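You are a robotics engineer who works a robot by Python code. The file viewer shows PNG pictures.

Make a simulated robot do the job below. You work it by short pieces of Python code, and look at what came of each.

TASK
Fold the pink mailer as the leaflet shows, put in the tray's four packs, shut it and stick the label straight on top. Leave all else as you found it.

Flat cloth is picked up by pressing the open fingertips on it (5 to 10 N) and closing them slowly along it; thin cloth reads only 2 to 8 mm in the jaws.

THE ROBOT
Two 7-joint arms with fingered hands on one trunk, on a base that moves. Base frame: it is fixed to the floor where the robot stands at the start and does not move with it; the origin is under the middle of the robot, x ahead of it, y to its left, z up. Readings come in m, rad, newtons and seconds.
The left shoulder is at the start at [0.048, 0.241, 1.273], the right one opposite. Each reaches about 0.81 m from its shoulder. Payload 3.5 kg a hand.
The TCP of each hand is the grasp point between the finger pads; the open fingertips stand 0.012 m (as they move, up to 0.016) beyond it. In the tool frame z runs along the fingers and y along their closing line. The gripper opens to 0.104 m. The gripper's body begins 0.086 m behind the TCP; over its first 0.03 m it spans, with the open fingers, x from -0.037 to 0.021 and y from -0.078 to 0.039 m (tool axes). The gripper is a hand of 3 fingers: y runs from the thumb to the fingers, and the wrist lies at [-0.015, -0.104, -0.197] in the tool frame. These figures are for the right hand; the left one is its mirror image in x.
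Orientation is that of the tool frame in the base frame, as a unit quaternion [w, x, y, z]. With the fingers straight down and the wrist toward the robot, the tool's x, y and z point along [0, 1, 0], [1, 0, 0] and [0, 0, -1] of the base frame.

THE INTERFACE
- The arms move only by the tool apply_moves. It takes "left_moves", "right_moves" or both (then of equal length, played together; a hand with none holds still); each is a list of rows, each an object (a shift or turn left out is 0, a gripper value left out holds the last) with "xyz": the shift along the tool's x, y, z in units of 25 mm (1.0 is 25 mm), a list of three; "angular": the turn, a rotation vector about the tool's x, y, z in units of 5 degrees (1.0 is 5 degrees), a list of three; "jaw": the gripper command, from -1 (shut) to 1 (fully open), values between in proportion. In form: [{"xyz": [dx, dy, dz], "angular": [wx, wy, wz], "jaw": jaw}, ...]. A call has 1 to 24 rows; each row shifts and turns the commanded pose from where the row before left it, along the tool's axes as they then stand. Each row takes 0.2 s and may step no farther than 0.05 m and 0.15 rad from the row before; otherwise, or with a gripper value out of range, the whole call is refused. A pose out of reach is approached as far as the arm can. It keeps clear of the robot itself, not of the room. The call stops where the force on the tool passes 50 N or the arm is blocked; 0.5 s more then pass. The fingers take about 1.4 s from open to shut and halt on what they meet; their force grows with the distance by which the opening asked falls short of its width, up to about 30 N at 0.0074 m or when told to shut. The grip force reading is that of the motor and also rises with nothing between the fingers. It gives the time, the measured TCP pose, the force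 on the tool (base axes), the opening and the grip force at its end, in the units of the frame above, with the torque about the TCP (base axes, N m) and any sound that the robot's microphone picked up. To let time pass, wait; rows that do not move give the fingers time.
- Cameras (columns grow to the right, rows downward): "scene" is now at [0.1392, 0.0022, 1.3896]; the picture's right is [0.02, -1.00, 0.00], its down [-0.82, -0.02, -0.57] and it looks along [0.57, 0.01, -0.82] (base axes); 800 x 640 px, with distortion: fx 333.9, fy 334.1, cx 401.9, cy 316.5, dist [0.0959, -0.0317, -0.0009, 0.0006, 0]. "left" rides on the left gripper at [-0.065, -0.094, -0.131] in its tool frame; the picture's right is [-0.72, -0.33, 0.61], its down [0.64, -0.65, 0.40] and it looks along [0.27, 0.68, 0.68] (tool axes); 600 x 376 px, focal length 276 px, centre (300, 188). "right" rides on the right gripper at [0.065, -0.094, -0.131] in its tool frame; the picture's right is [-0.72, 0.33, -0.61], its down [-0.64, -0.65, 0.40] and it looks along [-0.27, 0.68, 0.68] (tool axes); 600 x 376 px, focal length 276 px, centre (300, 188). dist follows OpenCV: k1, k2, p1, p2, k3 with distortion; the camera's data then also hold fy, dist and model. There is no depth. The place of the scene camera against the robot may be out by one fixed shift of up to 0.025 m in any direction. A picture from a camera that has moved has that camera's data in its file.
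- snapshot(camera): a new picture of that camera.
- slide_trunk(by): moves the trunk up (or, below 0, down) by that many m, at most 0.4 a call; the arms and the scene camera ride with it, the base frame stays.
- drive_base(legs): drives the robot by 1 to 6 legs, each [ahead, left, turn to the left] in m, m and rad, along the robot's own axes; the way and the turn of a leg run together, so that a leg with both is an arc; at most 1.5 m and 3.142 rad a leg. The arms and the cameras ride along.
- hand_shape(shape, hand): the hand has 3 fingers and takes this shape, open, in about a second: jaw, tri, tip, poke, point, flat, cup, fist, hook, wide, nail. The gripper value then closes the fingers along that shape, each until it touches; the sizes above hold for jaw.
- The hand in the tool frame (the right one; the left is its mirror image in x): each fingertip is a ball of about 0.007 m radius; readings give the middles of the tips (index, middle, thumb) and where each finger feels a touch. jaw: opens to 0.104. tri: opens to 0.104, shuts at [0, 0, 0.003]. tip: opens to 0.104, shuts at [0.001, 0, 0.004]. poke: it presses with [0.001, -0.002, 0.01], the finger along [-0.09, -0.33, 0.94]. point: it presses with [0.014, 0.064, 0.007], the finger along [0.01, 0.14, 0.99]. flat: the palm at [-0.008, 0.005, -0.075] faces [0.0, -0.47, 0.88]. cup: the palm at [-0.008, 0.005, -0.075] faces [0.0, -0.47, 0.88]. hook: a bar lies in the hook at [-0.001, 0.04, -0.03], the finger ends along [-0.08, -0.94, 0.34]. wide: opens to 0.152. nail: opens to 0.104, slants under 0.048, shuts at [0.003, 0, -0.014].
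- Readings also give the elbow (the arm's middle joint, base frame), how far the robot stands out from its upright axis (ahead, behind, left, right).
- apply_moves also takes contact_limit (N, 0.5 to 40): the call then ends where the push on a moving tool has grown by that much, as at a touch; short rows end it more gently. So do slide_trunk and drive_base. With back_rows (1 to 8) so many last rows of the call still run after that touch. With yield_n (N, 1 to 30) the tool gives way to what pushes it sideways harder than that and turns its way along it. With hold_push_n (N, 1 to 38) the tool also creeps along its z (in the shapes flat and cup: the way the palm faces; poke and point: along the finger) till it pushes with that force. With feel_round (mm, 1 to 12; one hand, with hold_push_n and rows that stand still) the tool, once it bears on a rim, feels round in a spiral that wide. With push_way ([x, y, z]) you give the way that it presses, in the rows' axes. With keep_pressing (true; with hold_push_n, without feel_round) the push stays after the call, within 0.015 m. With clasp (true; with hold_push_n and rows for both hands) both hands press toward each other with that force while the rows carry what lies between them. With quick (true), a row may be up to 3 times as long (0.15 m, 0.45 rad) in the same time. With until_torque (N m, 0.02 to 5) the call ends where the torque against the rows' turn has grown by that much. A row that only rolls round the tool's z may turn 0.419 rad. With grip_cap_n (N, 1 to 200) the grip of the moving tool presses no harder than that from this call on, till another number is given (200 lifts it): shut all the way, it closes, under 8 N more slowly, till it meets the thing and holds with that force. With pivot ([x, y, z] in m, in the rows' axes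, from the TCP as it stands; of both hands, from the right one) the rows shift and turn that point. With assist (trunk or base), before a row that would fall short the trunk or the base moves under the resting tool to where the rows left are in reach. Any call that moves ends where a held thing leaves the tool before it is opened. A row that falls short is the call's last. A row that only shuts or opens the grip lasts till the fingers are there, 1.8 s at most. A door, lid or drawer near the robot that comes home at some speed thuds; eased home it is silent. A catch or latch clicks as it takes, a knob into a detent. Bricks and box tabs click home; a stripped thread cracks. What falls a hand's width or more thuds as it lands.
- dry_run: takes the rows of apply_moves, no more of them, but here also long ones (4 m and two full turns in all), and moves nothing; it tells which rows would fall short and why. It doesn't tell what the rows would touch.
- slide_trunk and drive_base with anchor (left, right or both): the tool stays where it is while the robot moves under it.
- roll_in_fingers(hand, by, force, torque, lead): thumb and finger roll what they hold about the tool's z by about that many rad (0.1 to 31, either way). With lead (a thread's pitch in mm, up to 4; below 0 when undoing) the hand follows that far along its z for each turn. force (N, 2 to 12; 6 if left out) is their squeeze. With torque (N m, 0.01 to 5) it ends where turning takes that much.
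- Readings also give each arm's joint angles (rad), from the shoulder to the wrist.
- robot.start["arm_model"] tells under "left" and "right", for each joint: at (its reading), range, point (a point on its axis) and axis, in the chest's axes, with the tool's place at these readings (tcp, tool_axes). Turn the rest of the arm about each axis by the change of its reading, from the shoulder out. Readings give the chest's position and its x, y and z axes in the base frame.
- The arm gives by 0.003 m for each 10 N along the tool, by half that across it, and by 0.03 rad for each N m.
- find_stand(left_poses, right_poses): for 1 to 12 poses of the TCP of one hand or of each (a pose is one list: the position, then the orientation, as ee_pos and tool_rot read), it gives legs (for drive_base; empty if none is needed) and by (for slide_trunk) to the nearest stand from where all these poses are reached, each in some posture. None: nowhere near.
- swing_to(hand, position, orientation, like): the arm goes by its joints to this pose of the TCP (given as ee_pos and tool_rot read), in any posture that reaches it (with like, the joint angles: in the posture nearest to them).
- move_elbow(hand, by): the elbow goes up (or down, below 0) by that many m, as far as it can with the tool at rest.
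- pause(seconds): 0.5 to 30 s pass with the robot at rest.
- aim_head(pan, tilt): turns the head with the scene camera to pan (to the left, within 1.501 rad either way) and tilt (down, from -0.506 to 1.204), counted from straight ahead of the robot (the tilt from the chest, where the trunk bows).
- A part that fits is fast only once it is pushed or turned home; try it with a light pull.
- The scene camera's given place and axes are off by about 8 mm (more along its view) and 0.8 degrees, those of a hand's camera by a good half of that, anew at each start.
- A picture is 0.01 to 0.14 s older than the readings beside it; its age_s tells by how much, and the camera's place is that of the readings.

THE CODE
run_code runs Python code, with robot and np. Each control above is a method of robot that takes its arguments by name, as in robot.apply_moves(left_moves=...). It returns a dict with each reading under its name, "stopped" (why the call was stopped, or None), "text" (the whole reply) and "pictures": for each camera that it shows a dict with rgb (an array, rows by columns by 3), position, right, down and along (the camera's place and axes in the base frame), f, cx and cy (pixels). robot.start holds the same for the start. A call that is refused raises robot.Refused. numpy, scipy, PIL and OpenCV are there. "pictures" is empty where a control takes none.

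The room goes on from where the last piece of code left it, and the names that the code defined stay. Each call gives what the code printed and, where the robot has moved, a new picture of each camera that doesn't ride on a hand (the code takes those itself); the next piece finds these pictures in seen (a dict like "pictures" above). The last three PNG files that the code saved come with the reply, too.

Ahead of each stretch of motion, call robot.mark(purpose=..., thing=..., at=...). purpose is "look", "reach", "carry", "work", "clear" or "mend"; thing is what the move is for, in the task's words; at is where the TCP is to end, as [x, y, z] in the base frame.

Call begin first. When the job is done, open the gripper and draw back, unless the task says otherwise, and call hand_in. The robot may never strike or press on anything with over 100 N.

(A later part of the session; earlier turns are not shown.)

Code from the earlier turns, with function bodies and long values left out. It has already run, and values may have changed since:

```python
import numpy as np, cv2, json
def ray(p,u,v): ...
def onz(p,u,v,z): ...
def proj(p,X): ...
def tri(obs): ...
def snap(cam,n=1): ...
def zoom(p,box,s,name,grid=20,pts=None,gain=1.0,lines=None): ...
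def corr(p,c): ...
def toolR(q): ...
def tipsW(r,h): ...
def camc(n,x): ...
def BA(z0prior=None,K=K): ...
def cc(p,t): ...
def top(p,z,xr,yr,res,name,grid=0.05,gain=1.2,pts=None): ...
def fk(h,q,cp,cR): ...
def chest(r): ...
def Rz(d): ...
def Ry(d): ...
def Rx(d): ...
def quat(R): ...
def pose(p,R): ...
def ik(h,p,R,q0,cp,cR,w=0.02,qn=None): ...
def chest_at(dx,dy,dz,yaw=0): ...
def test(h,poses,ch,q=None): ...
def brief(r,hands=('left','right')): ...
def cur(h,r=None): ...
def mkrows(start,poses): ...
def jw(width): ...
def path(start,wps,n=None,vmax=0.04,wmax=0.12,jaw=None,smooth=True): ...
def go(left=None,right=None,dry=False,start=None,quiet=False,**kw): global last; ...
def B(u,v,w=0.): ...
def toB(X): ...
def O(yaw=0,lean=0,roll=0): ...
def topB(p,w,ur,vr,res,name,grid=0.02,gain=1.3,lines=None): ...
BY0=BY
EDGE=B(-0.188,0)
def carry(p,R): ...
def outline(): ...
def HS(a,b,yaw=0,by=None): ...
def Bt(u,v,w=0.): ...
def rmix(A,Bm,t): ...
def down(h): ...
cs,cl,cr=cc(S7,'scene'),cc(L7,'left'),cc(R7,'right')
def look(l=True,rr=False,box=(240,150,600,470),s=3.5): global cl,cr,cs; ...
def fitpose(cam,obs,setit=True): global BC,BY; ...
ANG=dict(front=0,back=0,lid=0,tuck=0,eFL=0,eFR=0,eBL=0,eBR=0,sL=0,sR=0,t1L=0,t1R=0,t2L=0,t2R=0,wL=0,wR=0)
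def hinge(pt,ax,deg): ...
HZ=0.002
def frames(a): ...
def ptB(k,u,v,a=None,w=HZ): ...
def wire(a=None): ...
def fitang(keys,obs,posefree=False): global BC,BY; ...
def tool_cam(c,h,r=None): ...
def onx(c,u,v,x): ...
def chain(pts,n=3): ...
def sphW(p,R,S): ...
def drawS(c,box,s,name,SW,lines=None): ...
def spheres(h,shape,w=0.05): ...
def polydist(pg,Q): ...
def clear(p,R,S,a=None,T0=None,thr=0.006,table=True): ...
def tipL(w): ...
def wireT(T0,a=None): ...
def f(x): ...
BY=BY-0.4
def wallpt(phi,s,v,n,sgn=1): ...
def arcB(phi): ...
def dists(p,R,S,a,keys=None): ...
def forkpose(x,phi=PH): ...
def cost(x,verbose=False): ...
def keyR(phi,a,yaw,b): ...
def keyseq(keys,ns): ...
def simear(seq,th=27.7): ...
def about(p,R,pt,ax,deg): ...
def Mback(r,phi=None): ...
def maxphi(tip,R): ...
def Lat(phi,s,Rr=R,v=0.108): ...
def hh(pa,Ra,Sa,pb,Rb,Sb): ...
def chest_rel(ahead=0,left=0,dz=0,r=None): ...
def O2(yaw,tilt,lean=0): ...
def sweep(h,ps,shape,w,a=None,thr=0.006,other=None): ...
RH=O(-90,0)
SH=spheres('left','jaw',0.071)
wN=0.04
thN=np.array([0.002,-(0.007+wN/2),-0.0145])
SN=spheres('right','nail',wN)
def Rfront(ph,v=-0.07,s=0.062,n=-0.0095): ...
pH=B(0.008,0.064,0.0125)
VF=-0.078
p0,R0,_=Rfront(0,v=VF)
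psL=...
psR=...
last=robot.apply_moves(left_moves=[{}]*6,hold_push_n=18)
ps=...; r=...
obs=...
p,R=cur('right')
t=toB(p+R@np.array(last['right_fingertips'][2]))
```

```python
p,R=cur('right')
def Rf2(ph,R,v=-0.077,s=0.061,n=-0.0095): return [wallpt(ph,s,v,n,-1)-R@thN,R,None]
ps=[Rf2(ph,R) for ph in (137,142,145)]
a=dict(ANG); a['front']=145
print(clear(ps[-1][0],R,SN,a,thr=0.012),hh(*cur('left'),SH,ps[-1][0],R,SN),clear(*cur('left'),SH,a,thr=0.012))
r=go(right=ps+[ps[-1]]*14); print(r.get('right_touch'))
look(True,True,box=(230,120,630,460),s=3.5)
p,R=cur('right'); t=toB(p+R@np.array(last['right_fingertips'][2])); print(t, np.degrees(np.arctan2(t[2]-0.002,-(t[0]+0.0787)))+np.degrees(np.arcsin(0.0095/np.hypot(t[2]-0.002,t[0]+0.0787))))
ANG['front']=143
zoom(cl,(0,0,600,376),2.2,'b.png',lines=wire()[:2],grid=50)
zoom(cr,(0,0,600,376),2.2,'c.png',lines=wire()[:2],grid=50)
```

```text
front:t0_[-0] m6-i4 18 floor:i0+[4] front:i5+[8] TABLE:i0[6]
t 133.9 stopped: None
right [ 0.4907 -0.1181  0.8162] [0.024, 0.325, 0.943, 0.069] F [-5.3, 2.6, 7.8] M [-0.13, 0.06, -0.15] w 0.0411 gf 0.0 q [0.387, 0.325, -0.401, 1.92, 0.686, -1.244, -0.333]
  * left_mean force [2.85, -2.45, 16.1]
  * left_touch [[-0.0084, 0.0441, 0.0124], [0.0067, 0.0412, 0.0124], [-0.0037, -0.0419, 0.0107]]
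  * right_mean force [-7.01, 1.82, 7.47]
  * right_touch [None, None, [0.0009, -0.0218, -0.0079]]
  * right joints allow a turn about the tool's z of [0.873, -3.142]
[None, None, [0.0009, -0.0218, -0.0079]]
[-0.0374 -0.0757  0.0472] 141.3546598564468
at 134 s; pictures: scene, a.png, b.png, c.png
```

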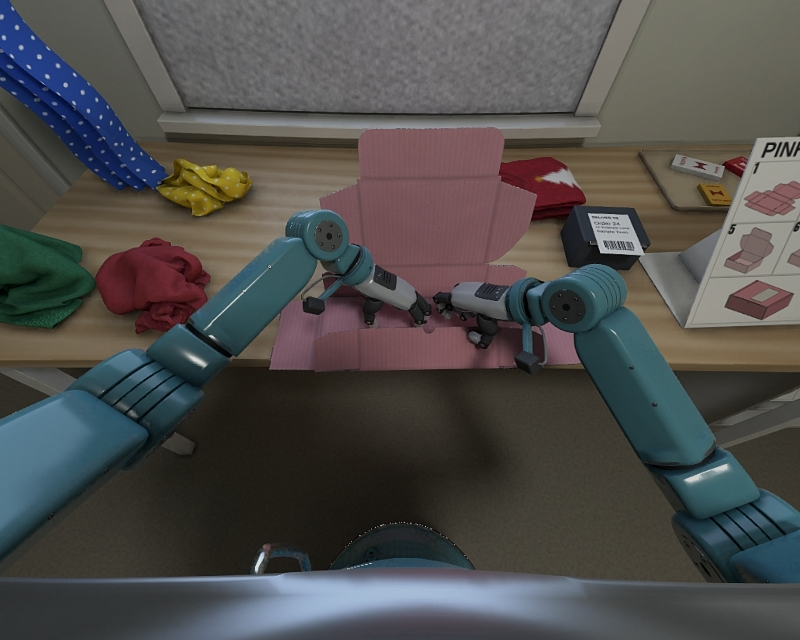

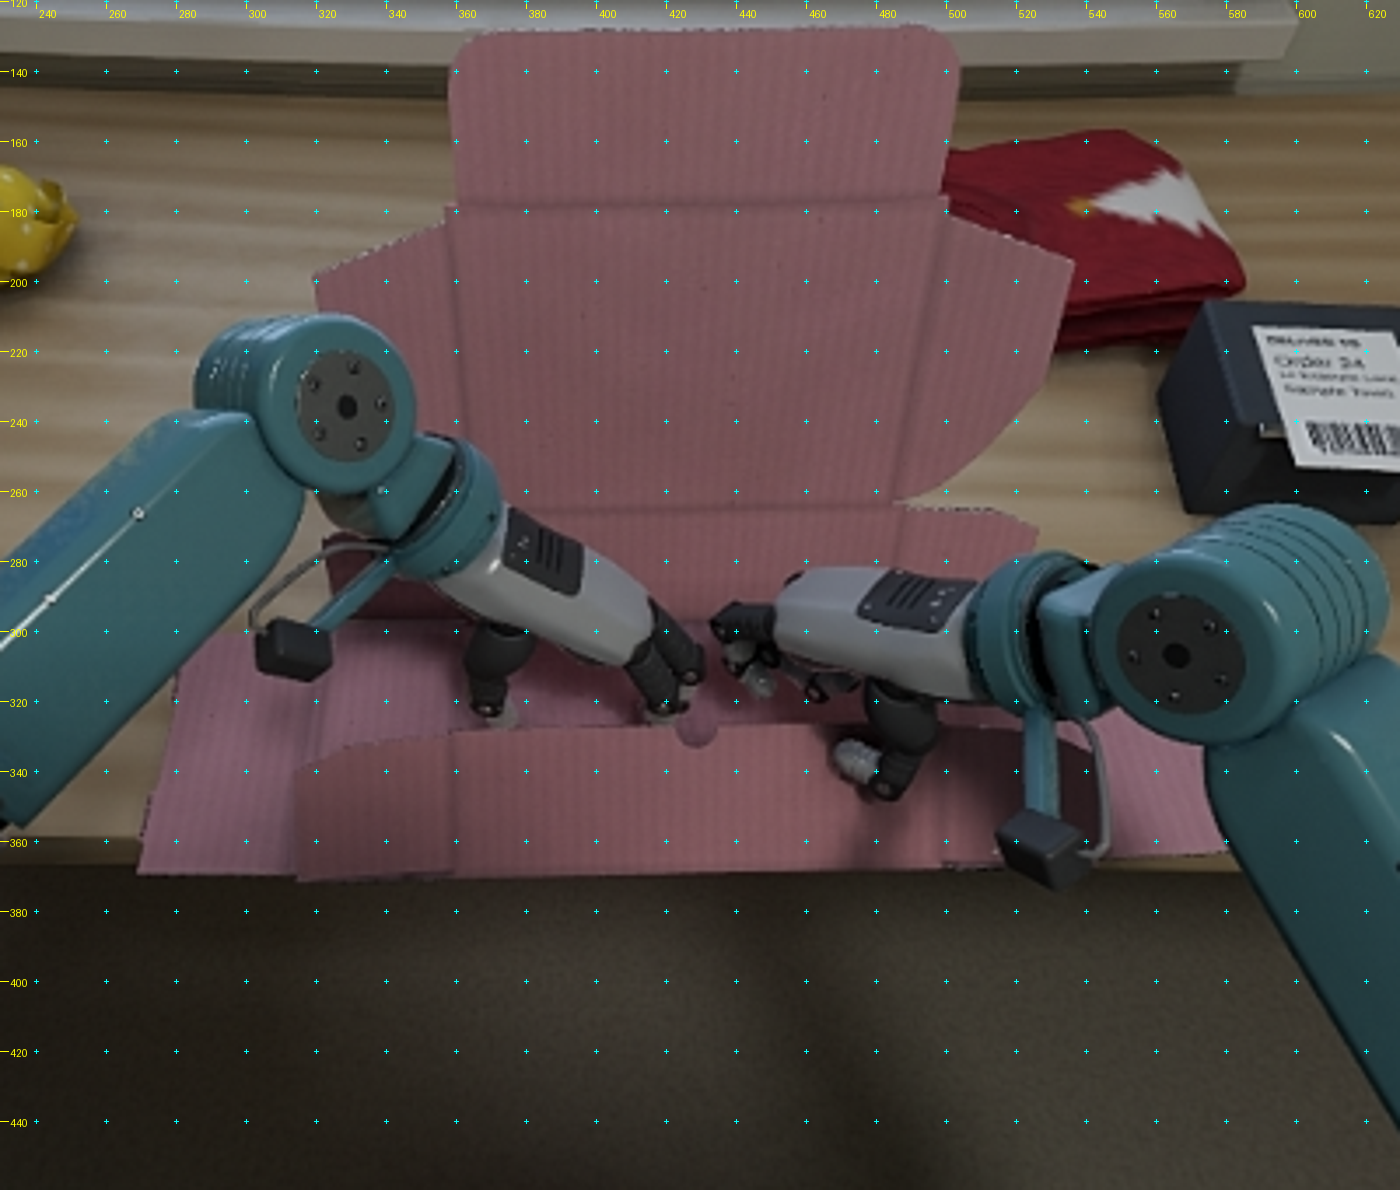

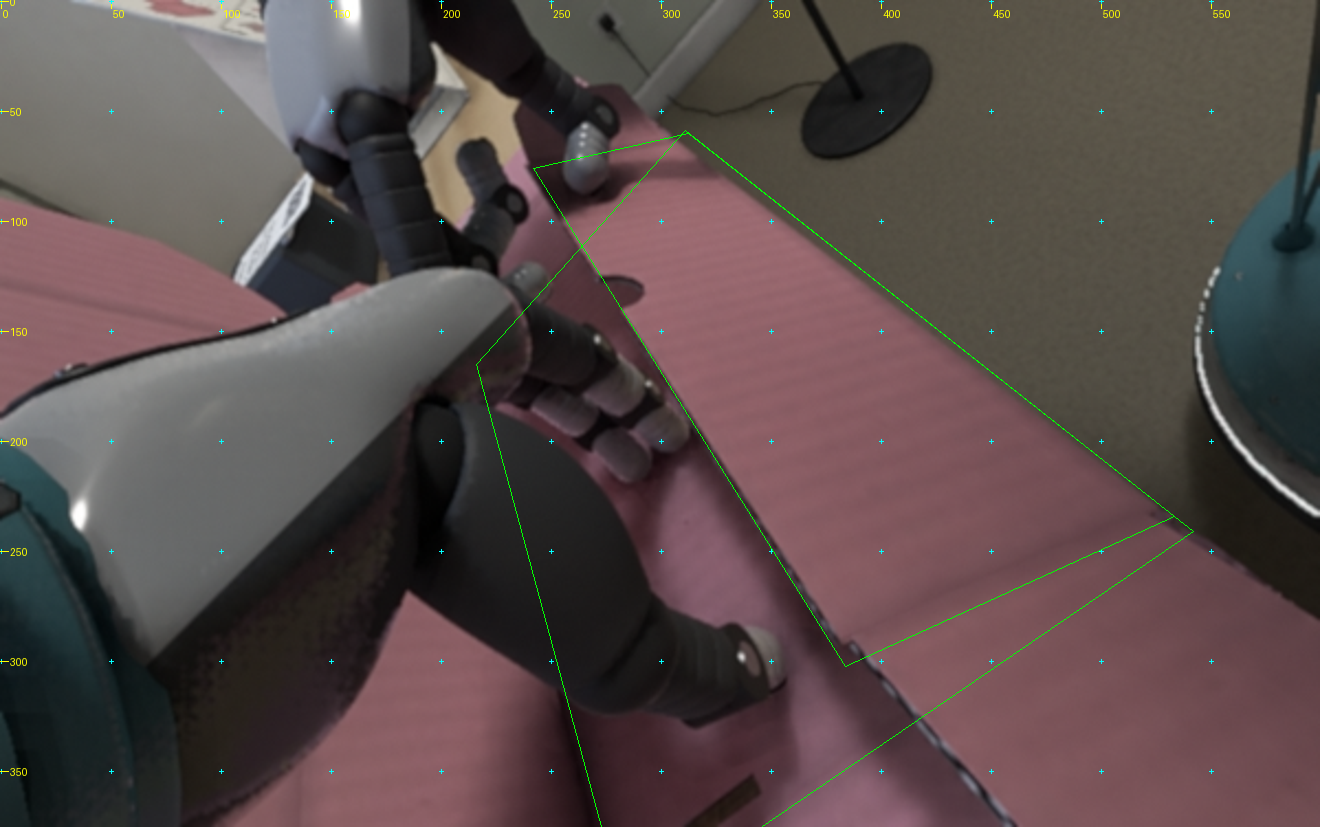

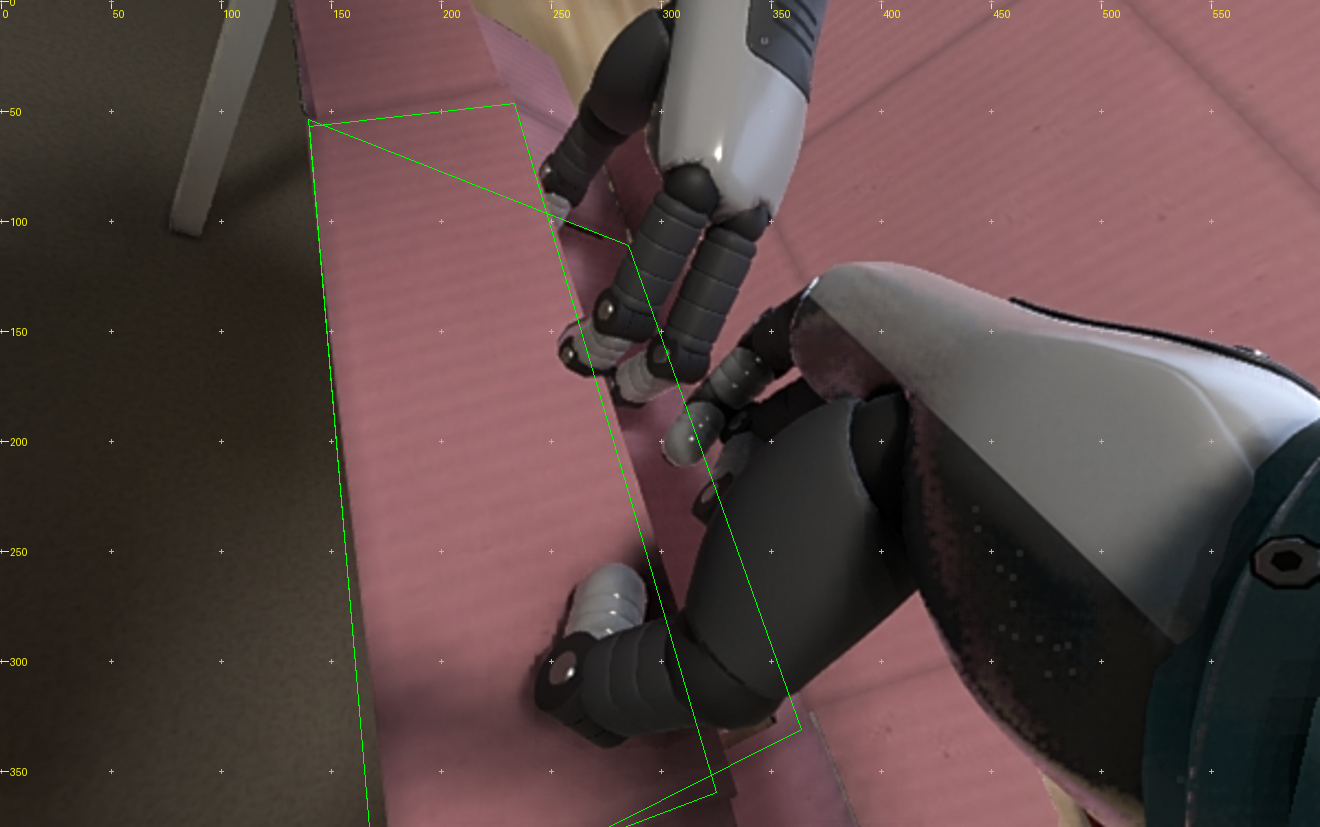

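```python
ANG['front']=135
obs=[(cs,'t2L',-0.0742,0.273,(268.8,369)),(cs,'front',-0.1525,0.1193,(358,328.3)),(cs,'front',-0.1415,0,(429,333)),
(cs,'lid',0.304,0.111,(357.5,178.7)),(cs,'lid',0.304,-0.111,(499.5,175.5)),(cs,'wL',0.275,0.175,(318.5,198.5)),(cs,'wR',0.275,-0.175,(536.7,194)),(cs,'back',0.1505,-0.114,(485,263))]
fitang(['back'],obs,posefree=True)
p,R=cur('right')
def Rf3(ph,v,s=0.061): 
    Rr=O(np.interp(ph,[70,135],[42,48]),np.interp(ph,[70,135],[24,9])); return [wallpt(ph,s,v,-0.0095,-1)-Rr@thN,Rr,None]
ps=[Rf3(ph,v,s) for ph,v,s in ((133,-0.077,.061),(122,-0.077,.061),(109,-0.077,.061),(96,-0.077,.061),(84,-0.078,.061),(74,-0.082,.061),(67,-0.095,0.061),(65,-0.11,0.061))]
def aa(i):
    a=dict(ANG); a['front']=max([133,122,109,96,84,74,74,74][i],74); return a
sweep('right',ps,'nail',wN,a=aa,thr=0.01)
cmdR=(Rf2(145,R)[0],R)
r=go(right=ps,start={'right':(p+[0.0025,0,-0.002],R)}); print(r.get('right_touch'),r['left_ft_force'])
look(True,True,box=(230,120,630,460),s=3.5)
```

```text
{'back': np.float64(73.4)} (array([ 0.5071, -0.0617,  0.78  ]), np.float64(4.257071603487037)) res [ 0.4  0.8  0.5 -0.8 -0.3 -0.8  0.1  0.1 -0.1  1.1  0.6 -0.6 -1.1  0.4 -0.   0.7]
0 [-0.023 -0.057  0.043] front:t0_[-0] 
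1 [-0.033 -0.057  0.05 ] front:t0_[-0] 
2 [-0.046 -0.057  0.056] front:t0_[0] 
3 [-0.059 -0.057  0.058] front:t0_[-0] 
4 [-0.071 -0.059  0.058] front:t0_[0] 
5 [-0.081 -0.063  0.055] front:t0_[0] 
6 [-0.087 -0.076  0.052] front:t0_[7] 
7 [-0.089 -0.091  0.051] front:t0_[9] 
t 136.8 stopped: None
right [ 0.4243 -0.1602  0.8285] [0.078, 0.364, 0.909, 0.189] F [0.7, 0.7, 0.6] M [0.01, 0.01, -0.04] w 0.0409 gf 0.1 q [-0.079, 0.48, -0.19, 2.227, 0.803, -0.864, -0.414]
  * left_touch [[-0.0105, 0.044, 0.0123], [0.0065, 0.041, 0.0121], [-0.003, -0.0421, 0.0113]]
  * right joints allow a turn about the tool's z of [0.698, -4.712]
None [1.2, -1.7, 17.1]
at 137 s; pictures: scene, a.png, b.png, c.png
```

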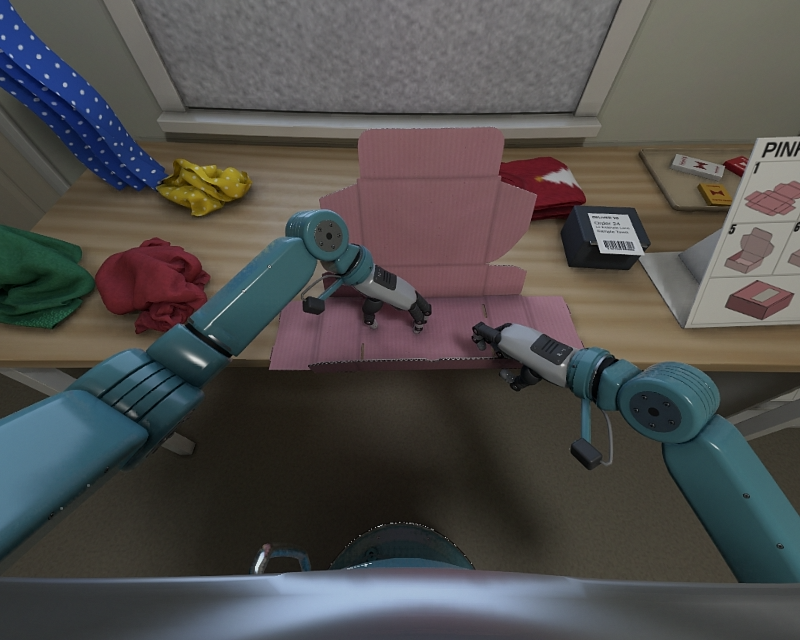

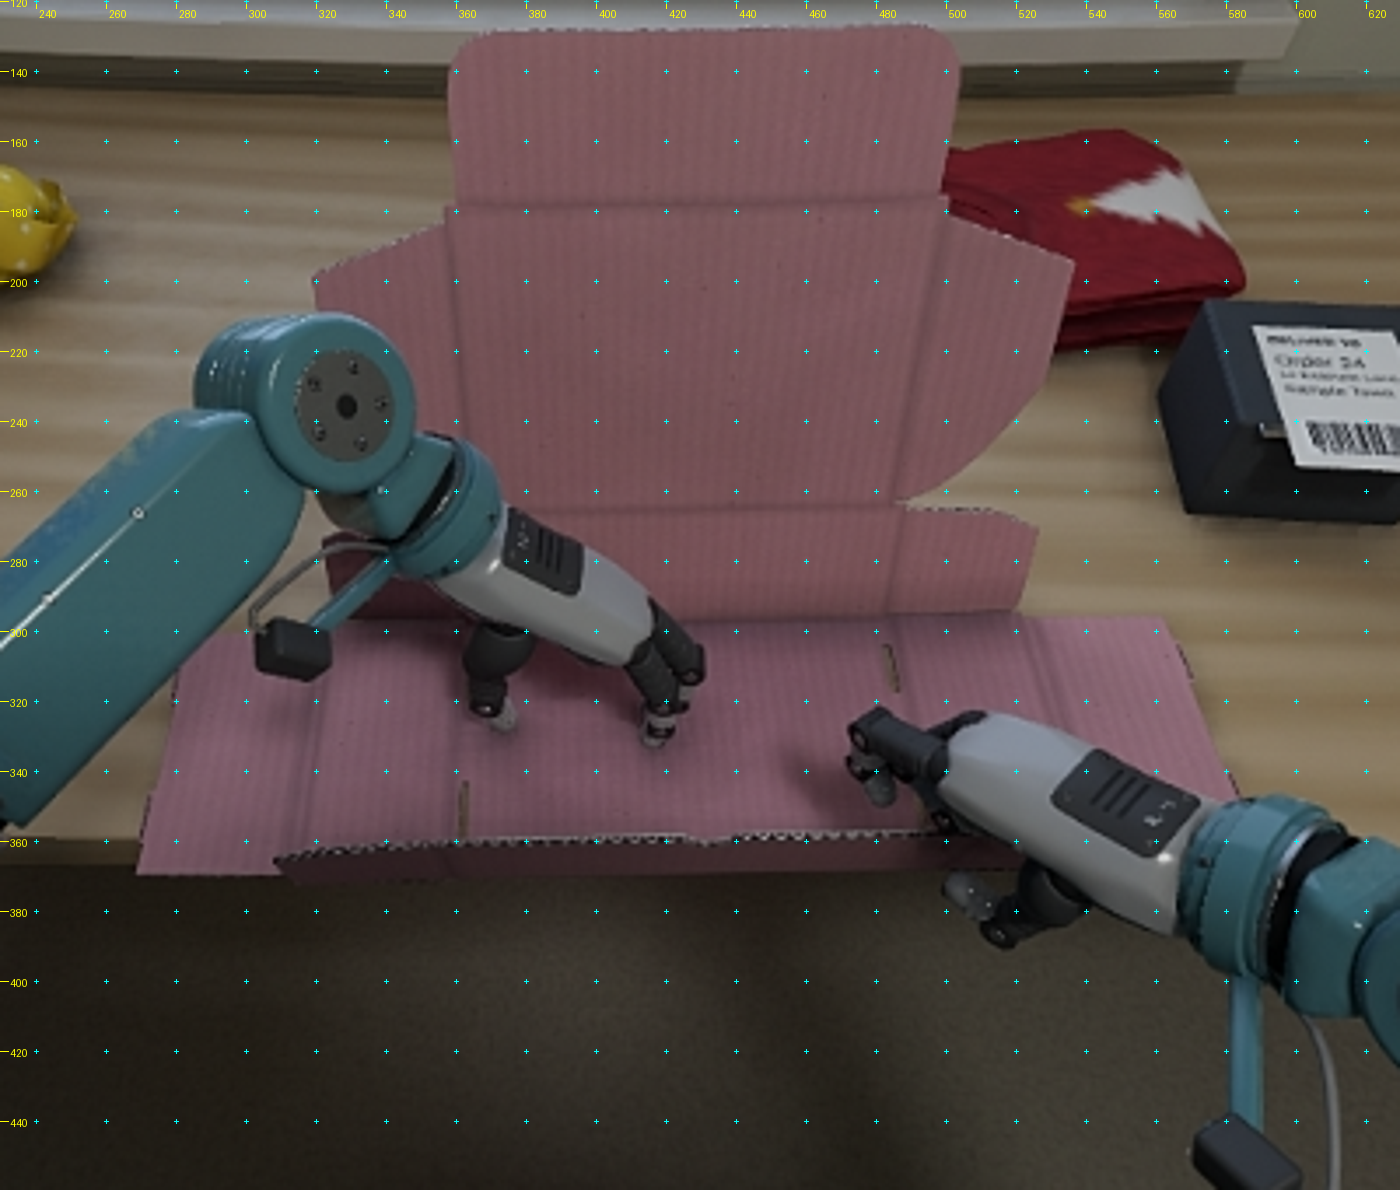

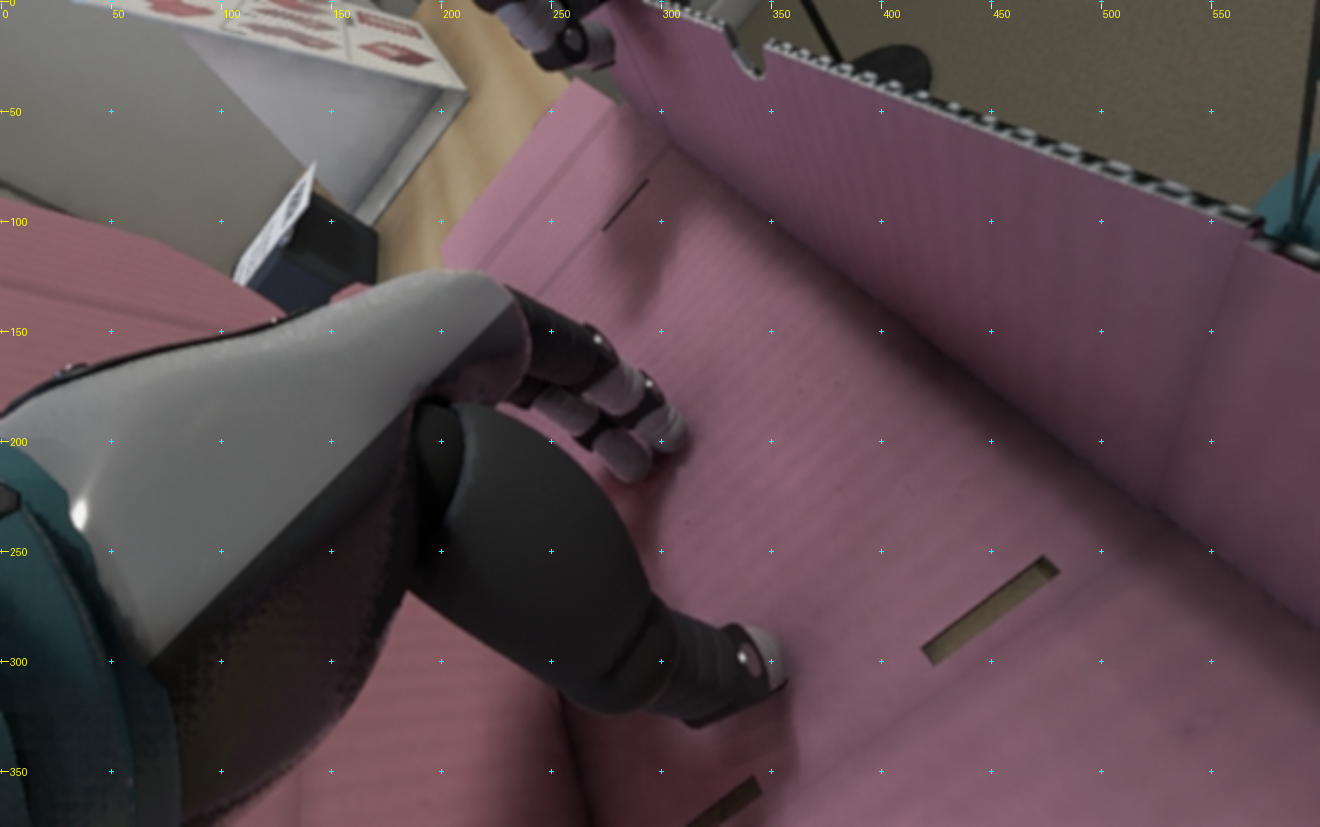

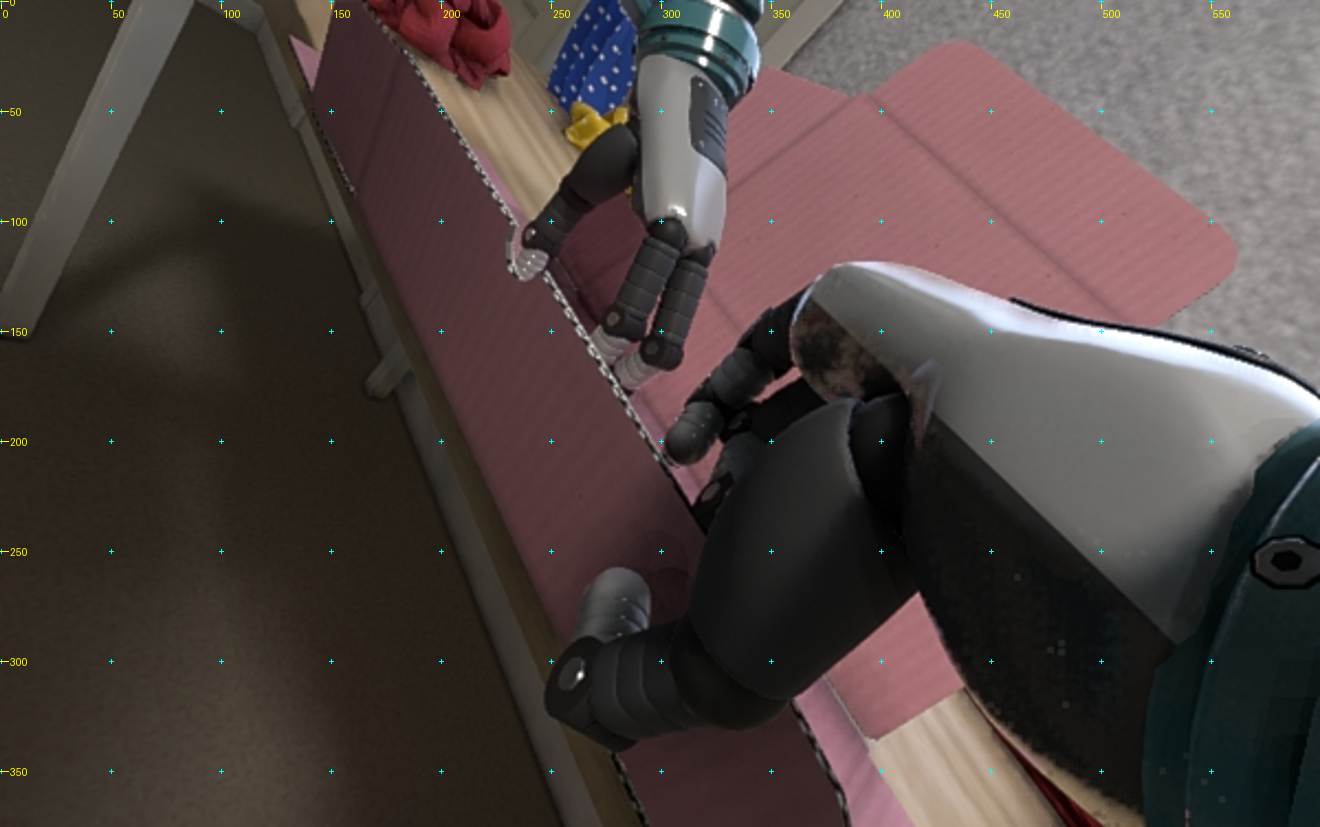

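```python
fitpose(cs,{'iwFL':(268.5,369.3),'iwBR':(562,296),'slotBR':(484.3,310.5)})
ANG['front']=80
obs=[(cs,'t2L',-0.0742,0.273,(268.6,369.2)),(cs,'t2R',0.0735,-0.273,(562,296)),(cs,'floor',0.042,-0.1167,(484.3,310.5)),(cl,'floor',-0.042,0.1167,(449.5,277)),(cl,'floor',-0.042,-0.1167,(284,92.5)),
(cl,'front',-0.1505,0.1193,(569,104)),(cl,'front',-0.1415,0,(345,34)),(cr,'front',-0.1415,0,(236,126)),(cs,'lid',0.304,0.111,(357.5,178.7)),(cs,'lid',0.304,-0.111,(499.5,175.5))]
fitang(['front','back'],obs,posefree=True)
zoom(cl,(0,0,600,376),2.2,'b.png',lines=wire(),grid=50)
def earpt(k,th,r,h,n,a=None):
    a=dict(a or ANG); a[k]=th; su=-1 if k[1]=='F' else 1; sv=1 if k[2]=='L' else -1
    return B(*ptB(k,su*(0.0787+h),sv*(0.1193+r),a,w=HZ+n))
def Rear(th,r=0.056,h=0.045):
    a=dict(ANG); a['front']=np.interp(th,[-5,10,135],[ANG['front'],91,89])
    R=O(np.interp(th,[0,60,135],[42,66,105]),22); a['eFR']=max(th,0)
    return [earpt('eFR',th,r,h,-0.0095,a)-R@thN,R,None],a
ths=[-12,0,15,30,48,66,84,102,118,130,137]
ps=[Rear(t)[0] for t in ths]
sweep('right',ps,'nail',wN,a=lambda i:Rear(ths[i])[1],thr=0.012,other=(*cur('left'),SH))
test('right',[(str(t),q[0],q[1]) for t,q in zip(ths,ps)],chest(last),q=last['right_joint angles'])
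print('edge', [ np.round(toB(EDGE+Rz(BY0)[:,1]*t),3) for t in (0.25,0,-0.29)])
```

```text
pose [ 0.5069 -0.0625  3.8825] res [ 0.4 -1.2 -0.6  1.4  0.2 -0.2]
{'front': np.float64(75.4), 'back': np.float64(72.8)} (array([ 0.5078, -0.0635,  0.78  ]), np.float64(4.113193223618749)) res [ 1.5  0.1 -0.6 -0.6  0.4 -0.6  1.   0.6 -0.8  0.5  0.2  0.3 -0.8 -1.6  0.7 -0.1  1.4 -0.8  0.9  0.3]
0 [-0.086 -0.153  0.037] eFR:m1+[3] | i6-i3 137
1 [-0.071 -0.156  0.042] eFR:t0_[-0] | i6-i3 136
2 [-0.051 -0.155  0.044] eFR:t0_[-0] | i6-i3 128
3 [-0.039 -0.149  0.043] eFR:t0_[0] | i6-i3 119
4 [-0.027 -0.138  0.043] eFR:t0_[0] | i6-i3 106
5 [-0.019 -0.123  0.044] eFR:t0_[-0] | i6-i3 89
6 [-0.016 -0.105  0.044] eFR:t0_[0] | i6-i3 71
7 [-0.019 -0.087  0.044] eFR:t0_[0] | i6-i3 55
8 [-0.027 -0.071  0.044] eFR:t0_[-0] | i6-i3 46
9 [-0.035 -0.06   0.044] eFR:t0_[-0] | i6-i3 46
10 [-0.04  -0.055  0.044] eFR:t0_[0] | i7-i3 47
-12        ep 0.000 er 0.00 [-0.11  0.61 -0.07  2.14  1.04 -0.81 -0.54] elbow [ 0.06 -0.45  0.93] wrist [ 0.33 -0.36  0.96]
0          ep 0.000 er 0.00 [-0.05  0.62 -0.09  2.11  1.06 -0.84 -0.54] elbow [ 0.08 -0.45  0.93] wrist [ 0.34 -0.36  0.97]
15         ep 0.000 er 0.00 [ 0.08  0.63 -0.13  1.99  1.21 -0.89 -0.67] elbow [ 0.11 -0.45  0.93] wrist [ 0.38 -0.37  0.97]
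30         ep 0.000 er 0.00 [ 0.19  0.63 -0.18  1.89  1.32 -0.96 -0.8 ] elbow [ 0.14 -0.45  0.94] wrist [ 0.4  -0.37  0.97]
48         ep 0.000 er 0.00 [ 0.3   0.6  -0.23  1.78  1.41 -1.06 -0.93] elbow [ 0.17 -0.44  0.94] wrist [ 0.43 -0.36  0.97]
66         ep 0.000 er 0.00 [ 0.42  0.56 -0.29  1.66  1.48 -1.16 -1.05] elbow [ 0.2  -0.43  0.94] wrist [ 0.46 -0.36  0.97]
84         ep 0.000 er 0.00 [ 0.53  0.51 -0.35  1.54  1.53 -1.28 -1.17] elbow [ 0.22 -0.41  0.94] wrist [ 0.49 -0.34  0.97]
102        ep 0.000 er 0.00 [ 0.62  0.46 -0.41  1.43  1.57 -1.4  -1.28] elbow [ 0.25 -0.4   0.95] wrist [ 0.52 -0.32  0.97]
118        ep 0.000 er 0.00 [ 0.69  0.42 -0.46  1.36  1.59 -1.49 -1.36] elbow [ 0.26 -0.38  0.95] wrist [ 0.53 -0.3   0.97]
130        ep 0.000 er 0.00 [ 0.73  0.38 -0.5   1.31  1.6  -1.56 -1.42] elbow [ 0.27 -0.37  0.96] wrist [ 0.54 -0.29  0.97]
137        ep 0.000 er 0.00 [ 0.74  0.37 -0.52  1.3   1.6  -1.58 -1.44] elbow [ 0.28 -0.37  0.96] wrist [ 0.54 -0.28  0.97]
edge [array([-0.054,  0.273,  0.   ]), array([-0.061,  0.023,  0.   ]), array([-0.07 , -0.266,  0.   ])]
at 137 s; pictures: b.png
```

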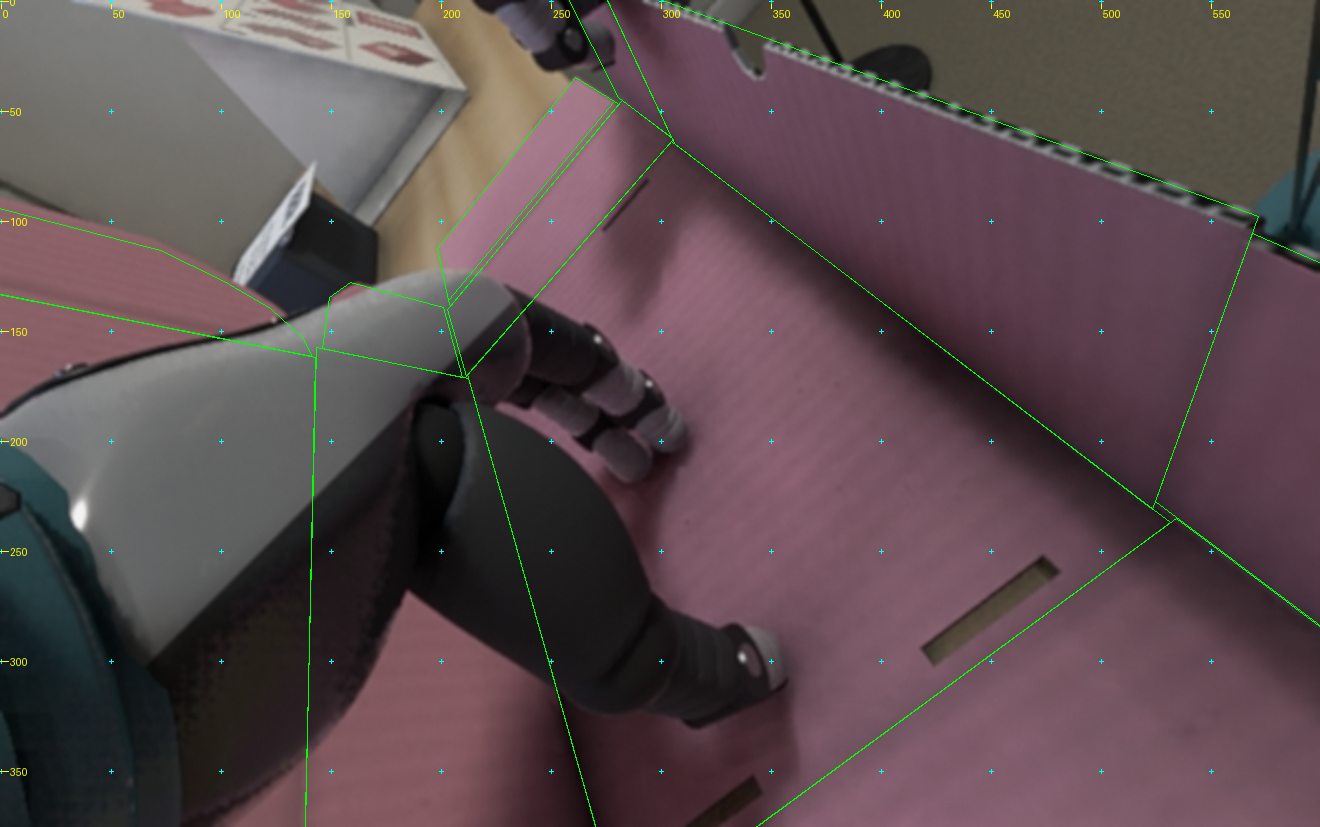

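```python
def Rear(th,r=0.056,h=0.046):
    a=dict(ANG); a['front']=np.interp(th,[-8,10,60,100,137],[ANG['front'],89,89,80,68])
    R=O(np.interp(th,[0,60,137],[42,66,105]),22); a['eFR']=max(th,0)
    return [earpt('eFR',th,r,h,-0.0095,a)-R@thN,R,None],a
ths=[-10,0,14,30,48,66,84,100,114,126,134,137]
ps=[Rear(t)[0] for t in ths]
p,R=cur('right')
pre=[[p+(ps[0][0]-p)*f+[0,0,0.003*np.sin(np.pi*f)],rmix(R,ps[0][1],f),None] for f in (0.15,0.45,0.78)]
ps[0][0]=ps[0][0]+[0,0,0.003]
sweep('right',pre,'nail',wN,thr=0.012)
sweep('right',ps[-4:],'nail',wN,a=lambda i:Rear(ths[-4+i])[1],thr=0.012,other=(*cur('left'),SH))
robot.mark(purpose='work',thing='front right ear of the pink mailer',at=[float(v) for v in ps[-1][0]])
r=go(right=pre+ps+[ps[-1]]*6); print(r.get('right_touch'),r['left_ft_force'])
look(True,True,box=(330,220,630,420),s=4.5)
```

```text
0 [-0.089 -0.1    0.048] front:m2+[7] eFR:m2+[10] 
1 [-0.088 -0.119  0.047] front:m3+[11] eFR:m2+[9] 
2 [-0.086 -0.14   0.043] eFR:m2+[8] 
0 [-0.037 -0.075  0.057] eFR:t0_[-0] | i7-i3 57
1 [-0.048 -0.064  0.058] eFR:t0_[-0] | i7-i3 58
2 [-0.057 -0.057  0.058] eFR:t0_[-0] | i8-m6 62
3 [-0.06  -0.055  0.058] eFR:t0_[0] | i8-m6 63
Traceback (most recent call last):
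  File "code81", line 13, in <module>
    r=go(right=pre+ps+[ps[-1]]*6); print(r.get('right_touch'),r['left_ft_force'])
  File "code14", line 49, in go
    r=robot.apply_moves(**a,**kw); last=r
Refused: row 10 steps farther than a row can; nothing moved
at 137 s; pictures: scene
```

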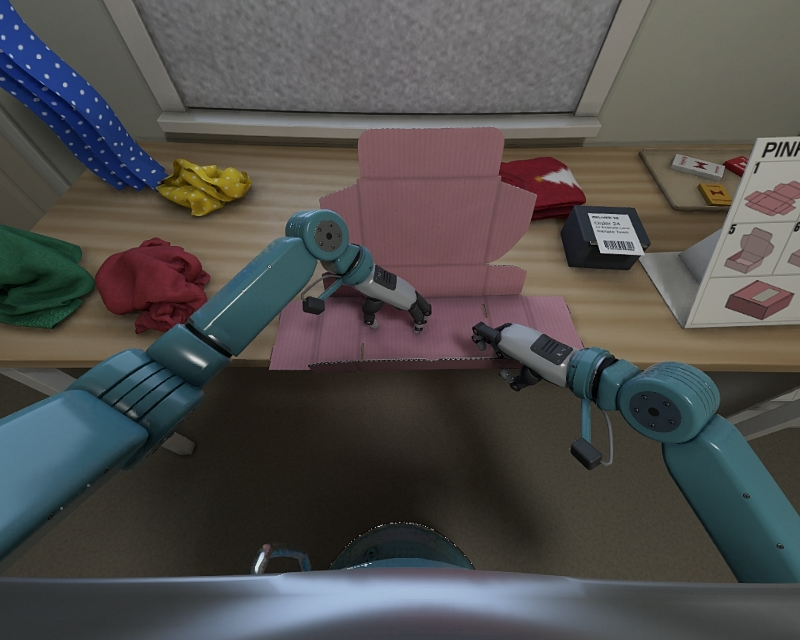

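```python
ths=[-10,0,14,29,44,59,74,89,103,116,127,134,137]
ps=[Rear(t)[0] for t in ths]; ps[0][0]=ps[0][0]+[0,0,0.003]
r=go(right=pre+ps+[ps[-1]]*6); print(r.get('right_touch'),r['left_ft_force'])
look(True,True,box=(330,220,630,420),s=4.5)
```

```text
t 141.2 stopped: None
right [ 0.4525 -0.1228  0.8371] [-0.031, -0.163, 0.968, 0.19] F [0.5, -0.6, -0.3] M [0.01, 0.01, 0.01] w 0.0406 gf 0.0 q [0.707, 0.452, -0.557, 1.442, 1.667, -1.536, -1.367]
  * left_mean force [1.64, -1.91, 17.21]
  * left_touch [[-0.0105, 0.0437, 0.0112], [0.0071, 0.0408, 0.0122], [-0.0035, -0.0422, 0.0114]]
  * right_mean force [0.76, -0.57, 0.27]
  * right_touch [None, None, [0.0095, -0.023, -0.0082]]
  * right joints allow a turn about the tool's z of [2.618, -1.92]
[None, None, [0.0095, -0.023, -0.0082]] [1.6, -1.9, 17.4]
at 141 s; pictures: scene, a.png, b.png, c.png
```

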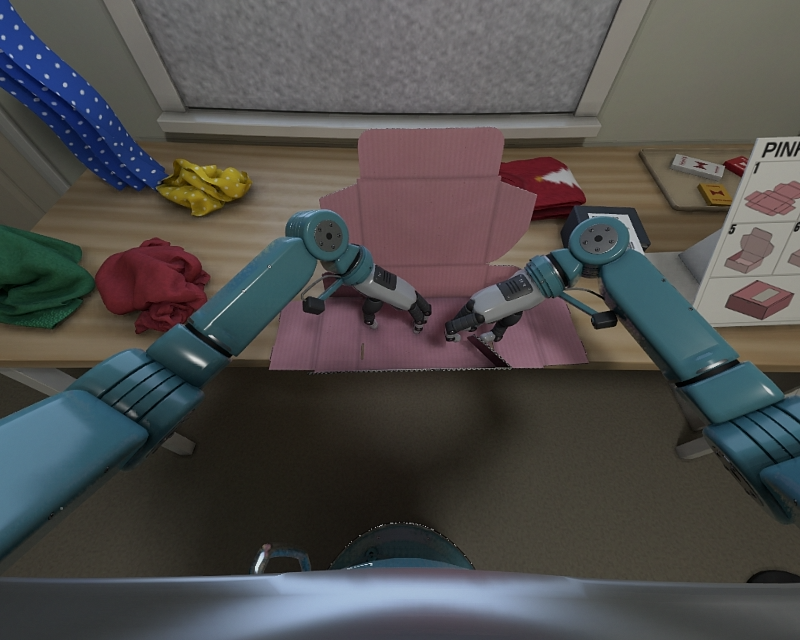

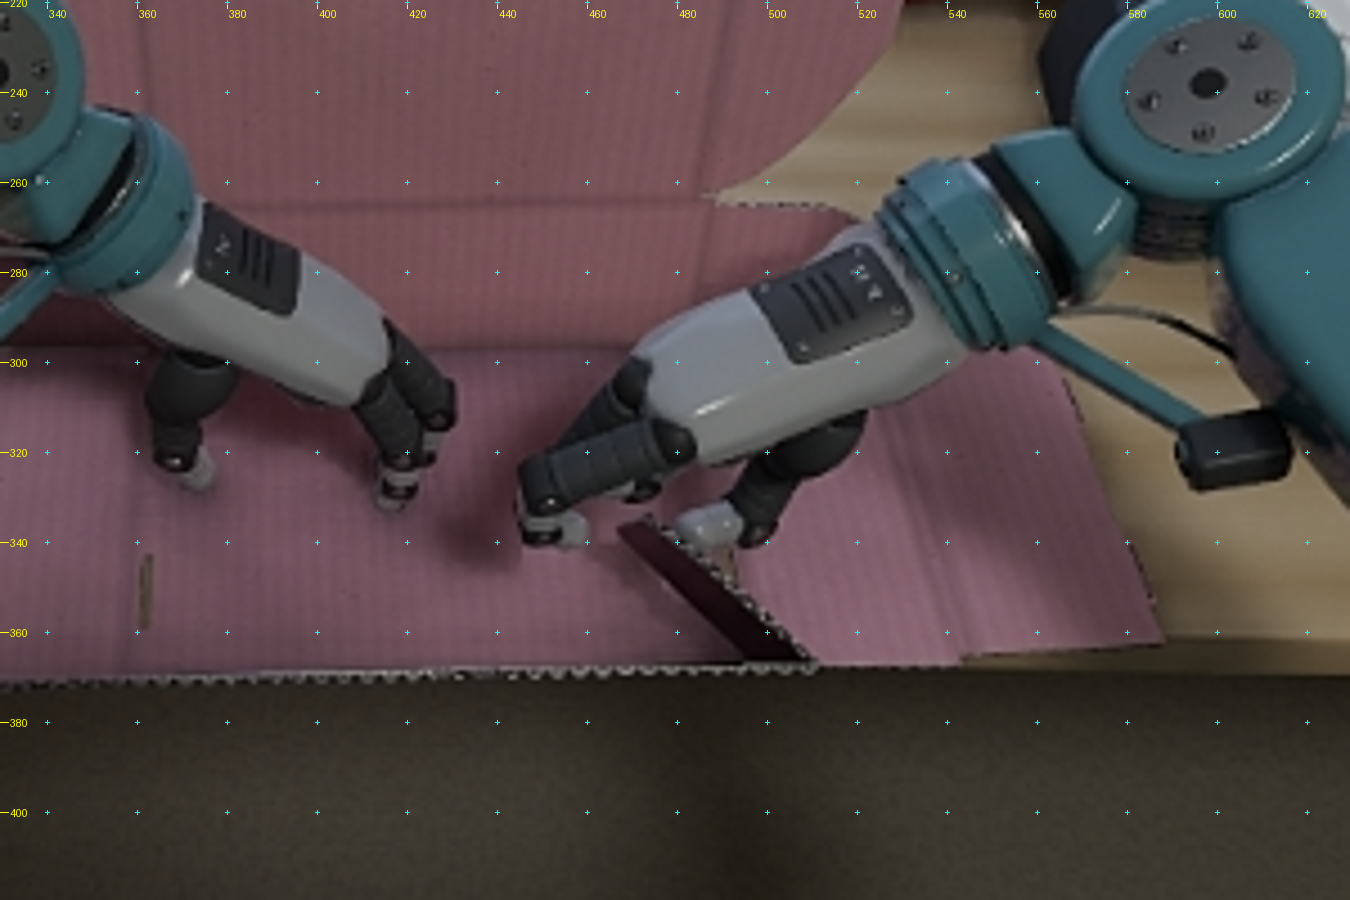

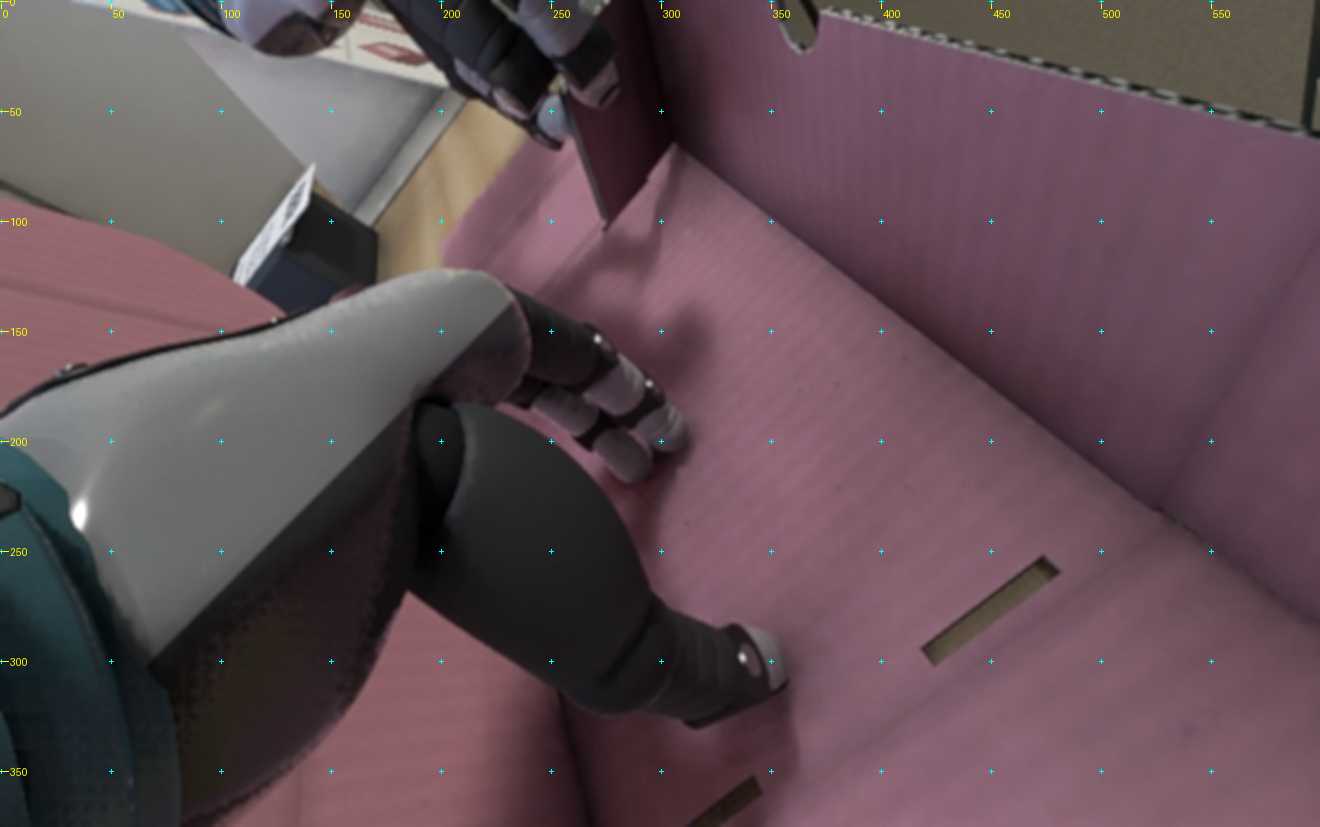

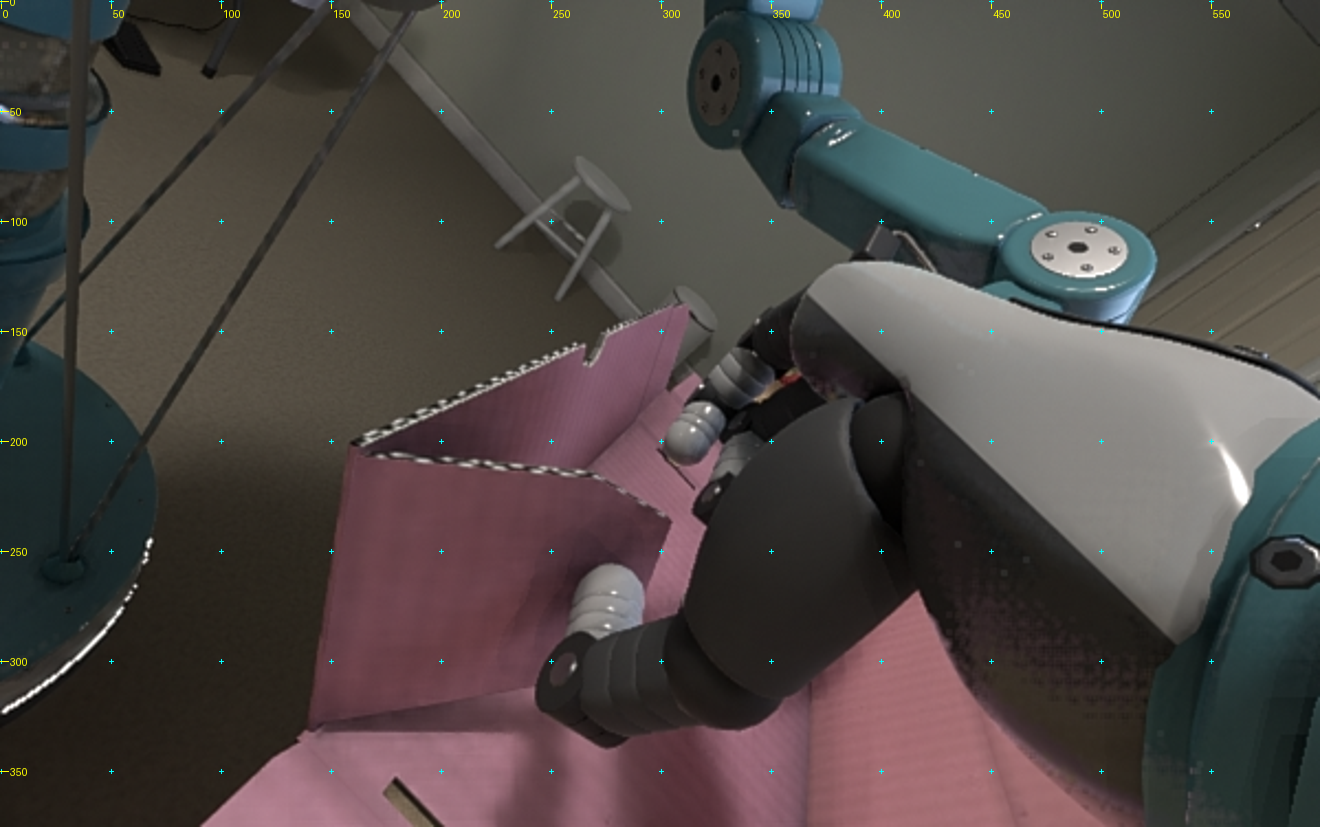

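```python
ANG['front']=62; ANG['eFR']=128
obs=[(cl,'front',-0.1415,0,(366,22)),(cr,'front',-0.1415,0,(268,165)),(cr,'front',-0.1525,-0.1193,(160,200)),(cr,'eFR',-0.136,-0.194,(303,234)),(cr,'eFR',-0.147,-0.17,(270,215.5)),(cl,'eFR',-0.082,-0.194,(275,104)),(cl,'eFR',-0.136,-0.194,(255.5,41)),(cs,'eFR',-0.136,-0.194,(474,334.5)),(cs,'t2R',-0.0742,-0.273,(588.2,362.3))]
fitang(['front','eFR'],obs)
zoom(cr,(0,0,600,376),2.2,'c.png',lines=wire(),grid=50)
```

```text
{'front': np.float64(62.0), 'eFR': np.float64(135.5)}  res [ 0.1 -1.9 -1.9  1.9  1.6  4.6  1.2 -1.7  1.6  0.4  0.8 -1.9 -0.8 -4.5 -0.1 -0.2 -0.2  0.2]
at 141 s; pictures: c.png
```

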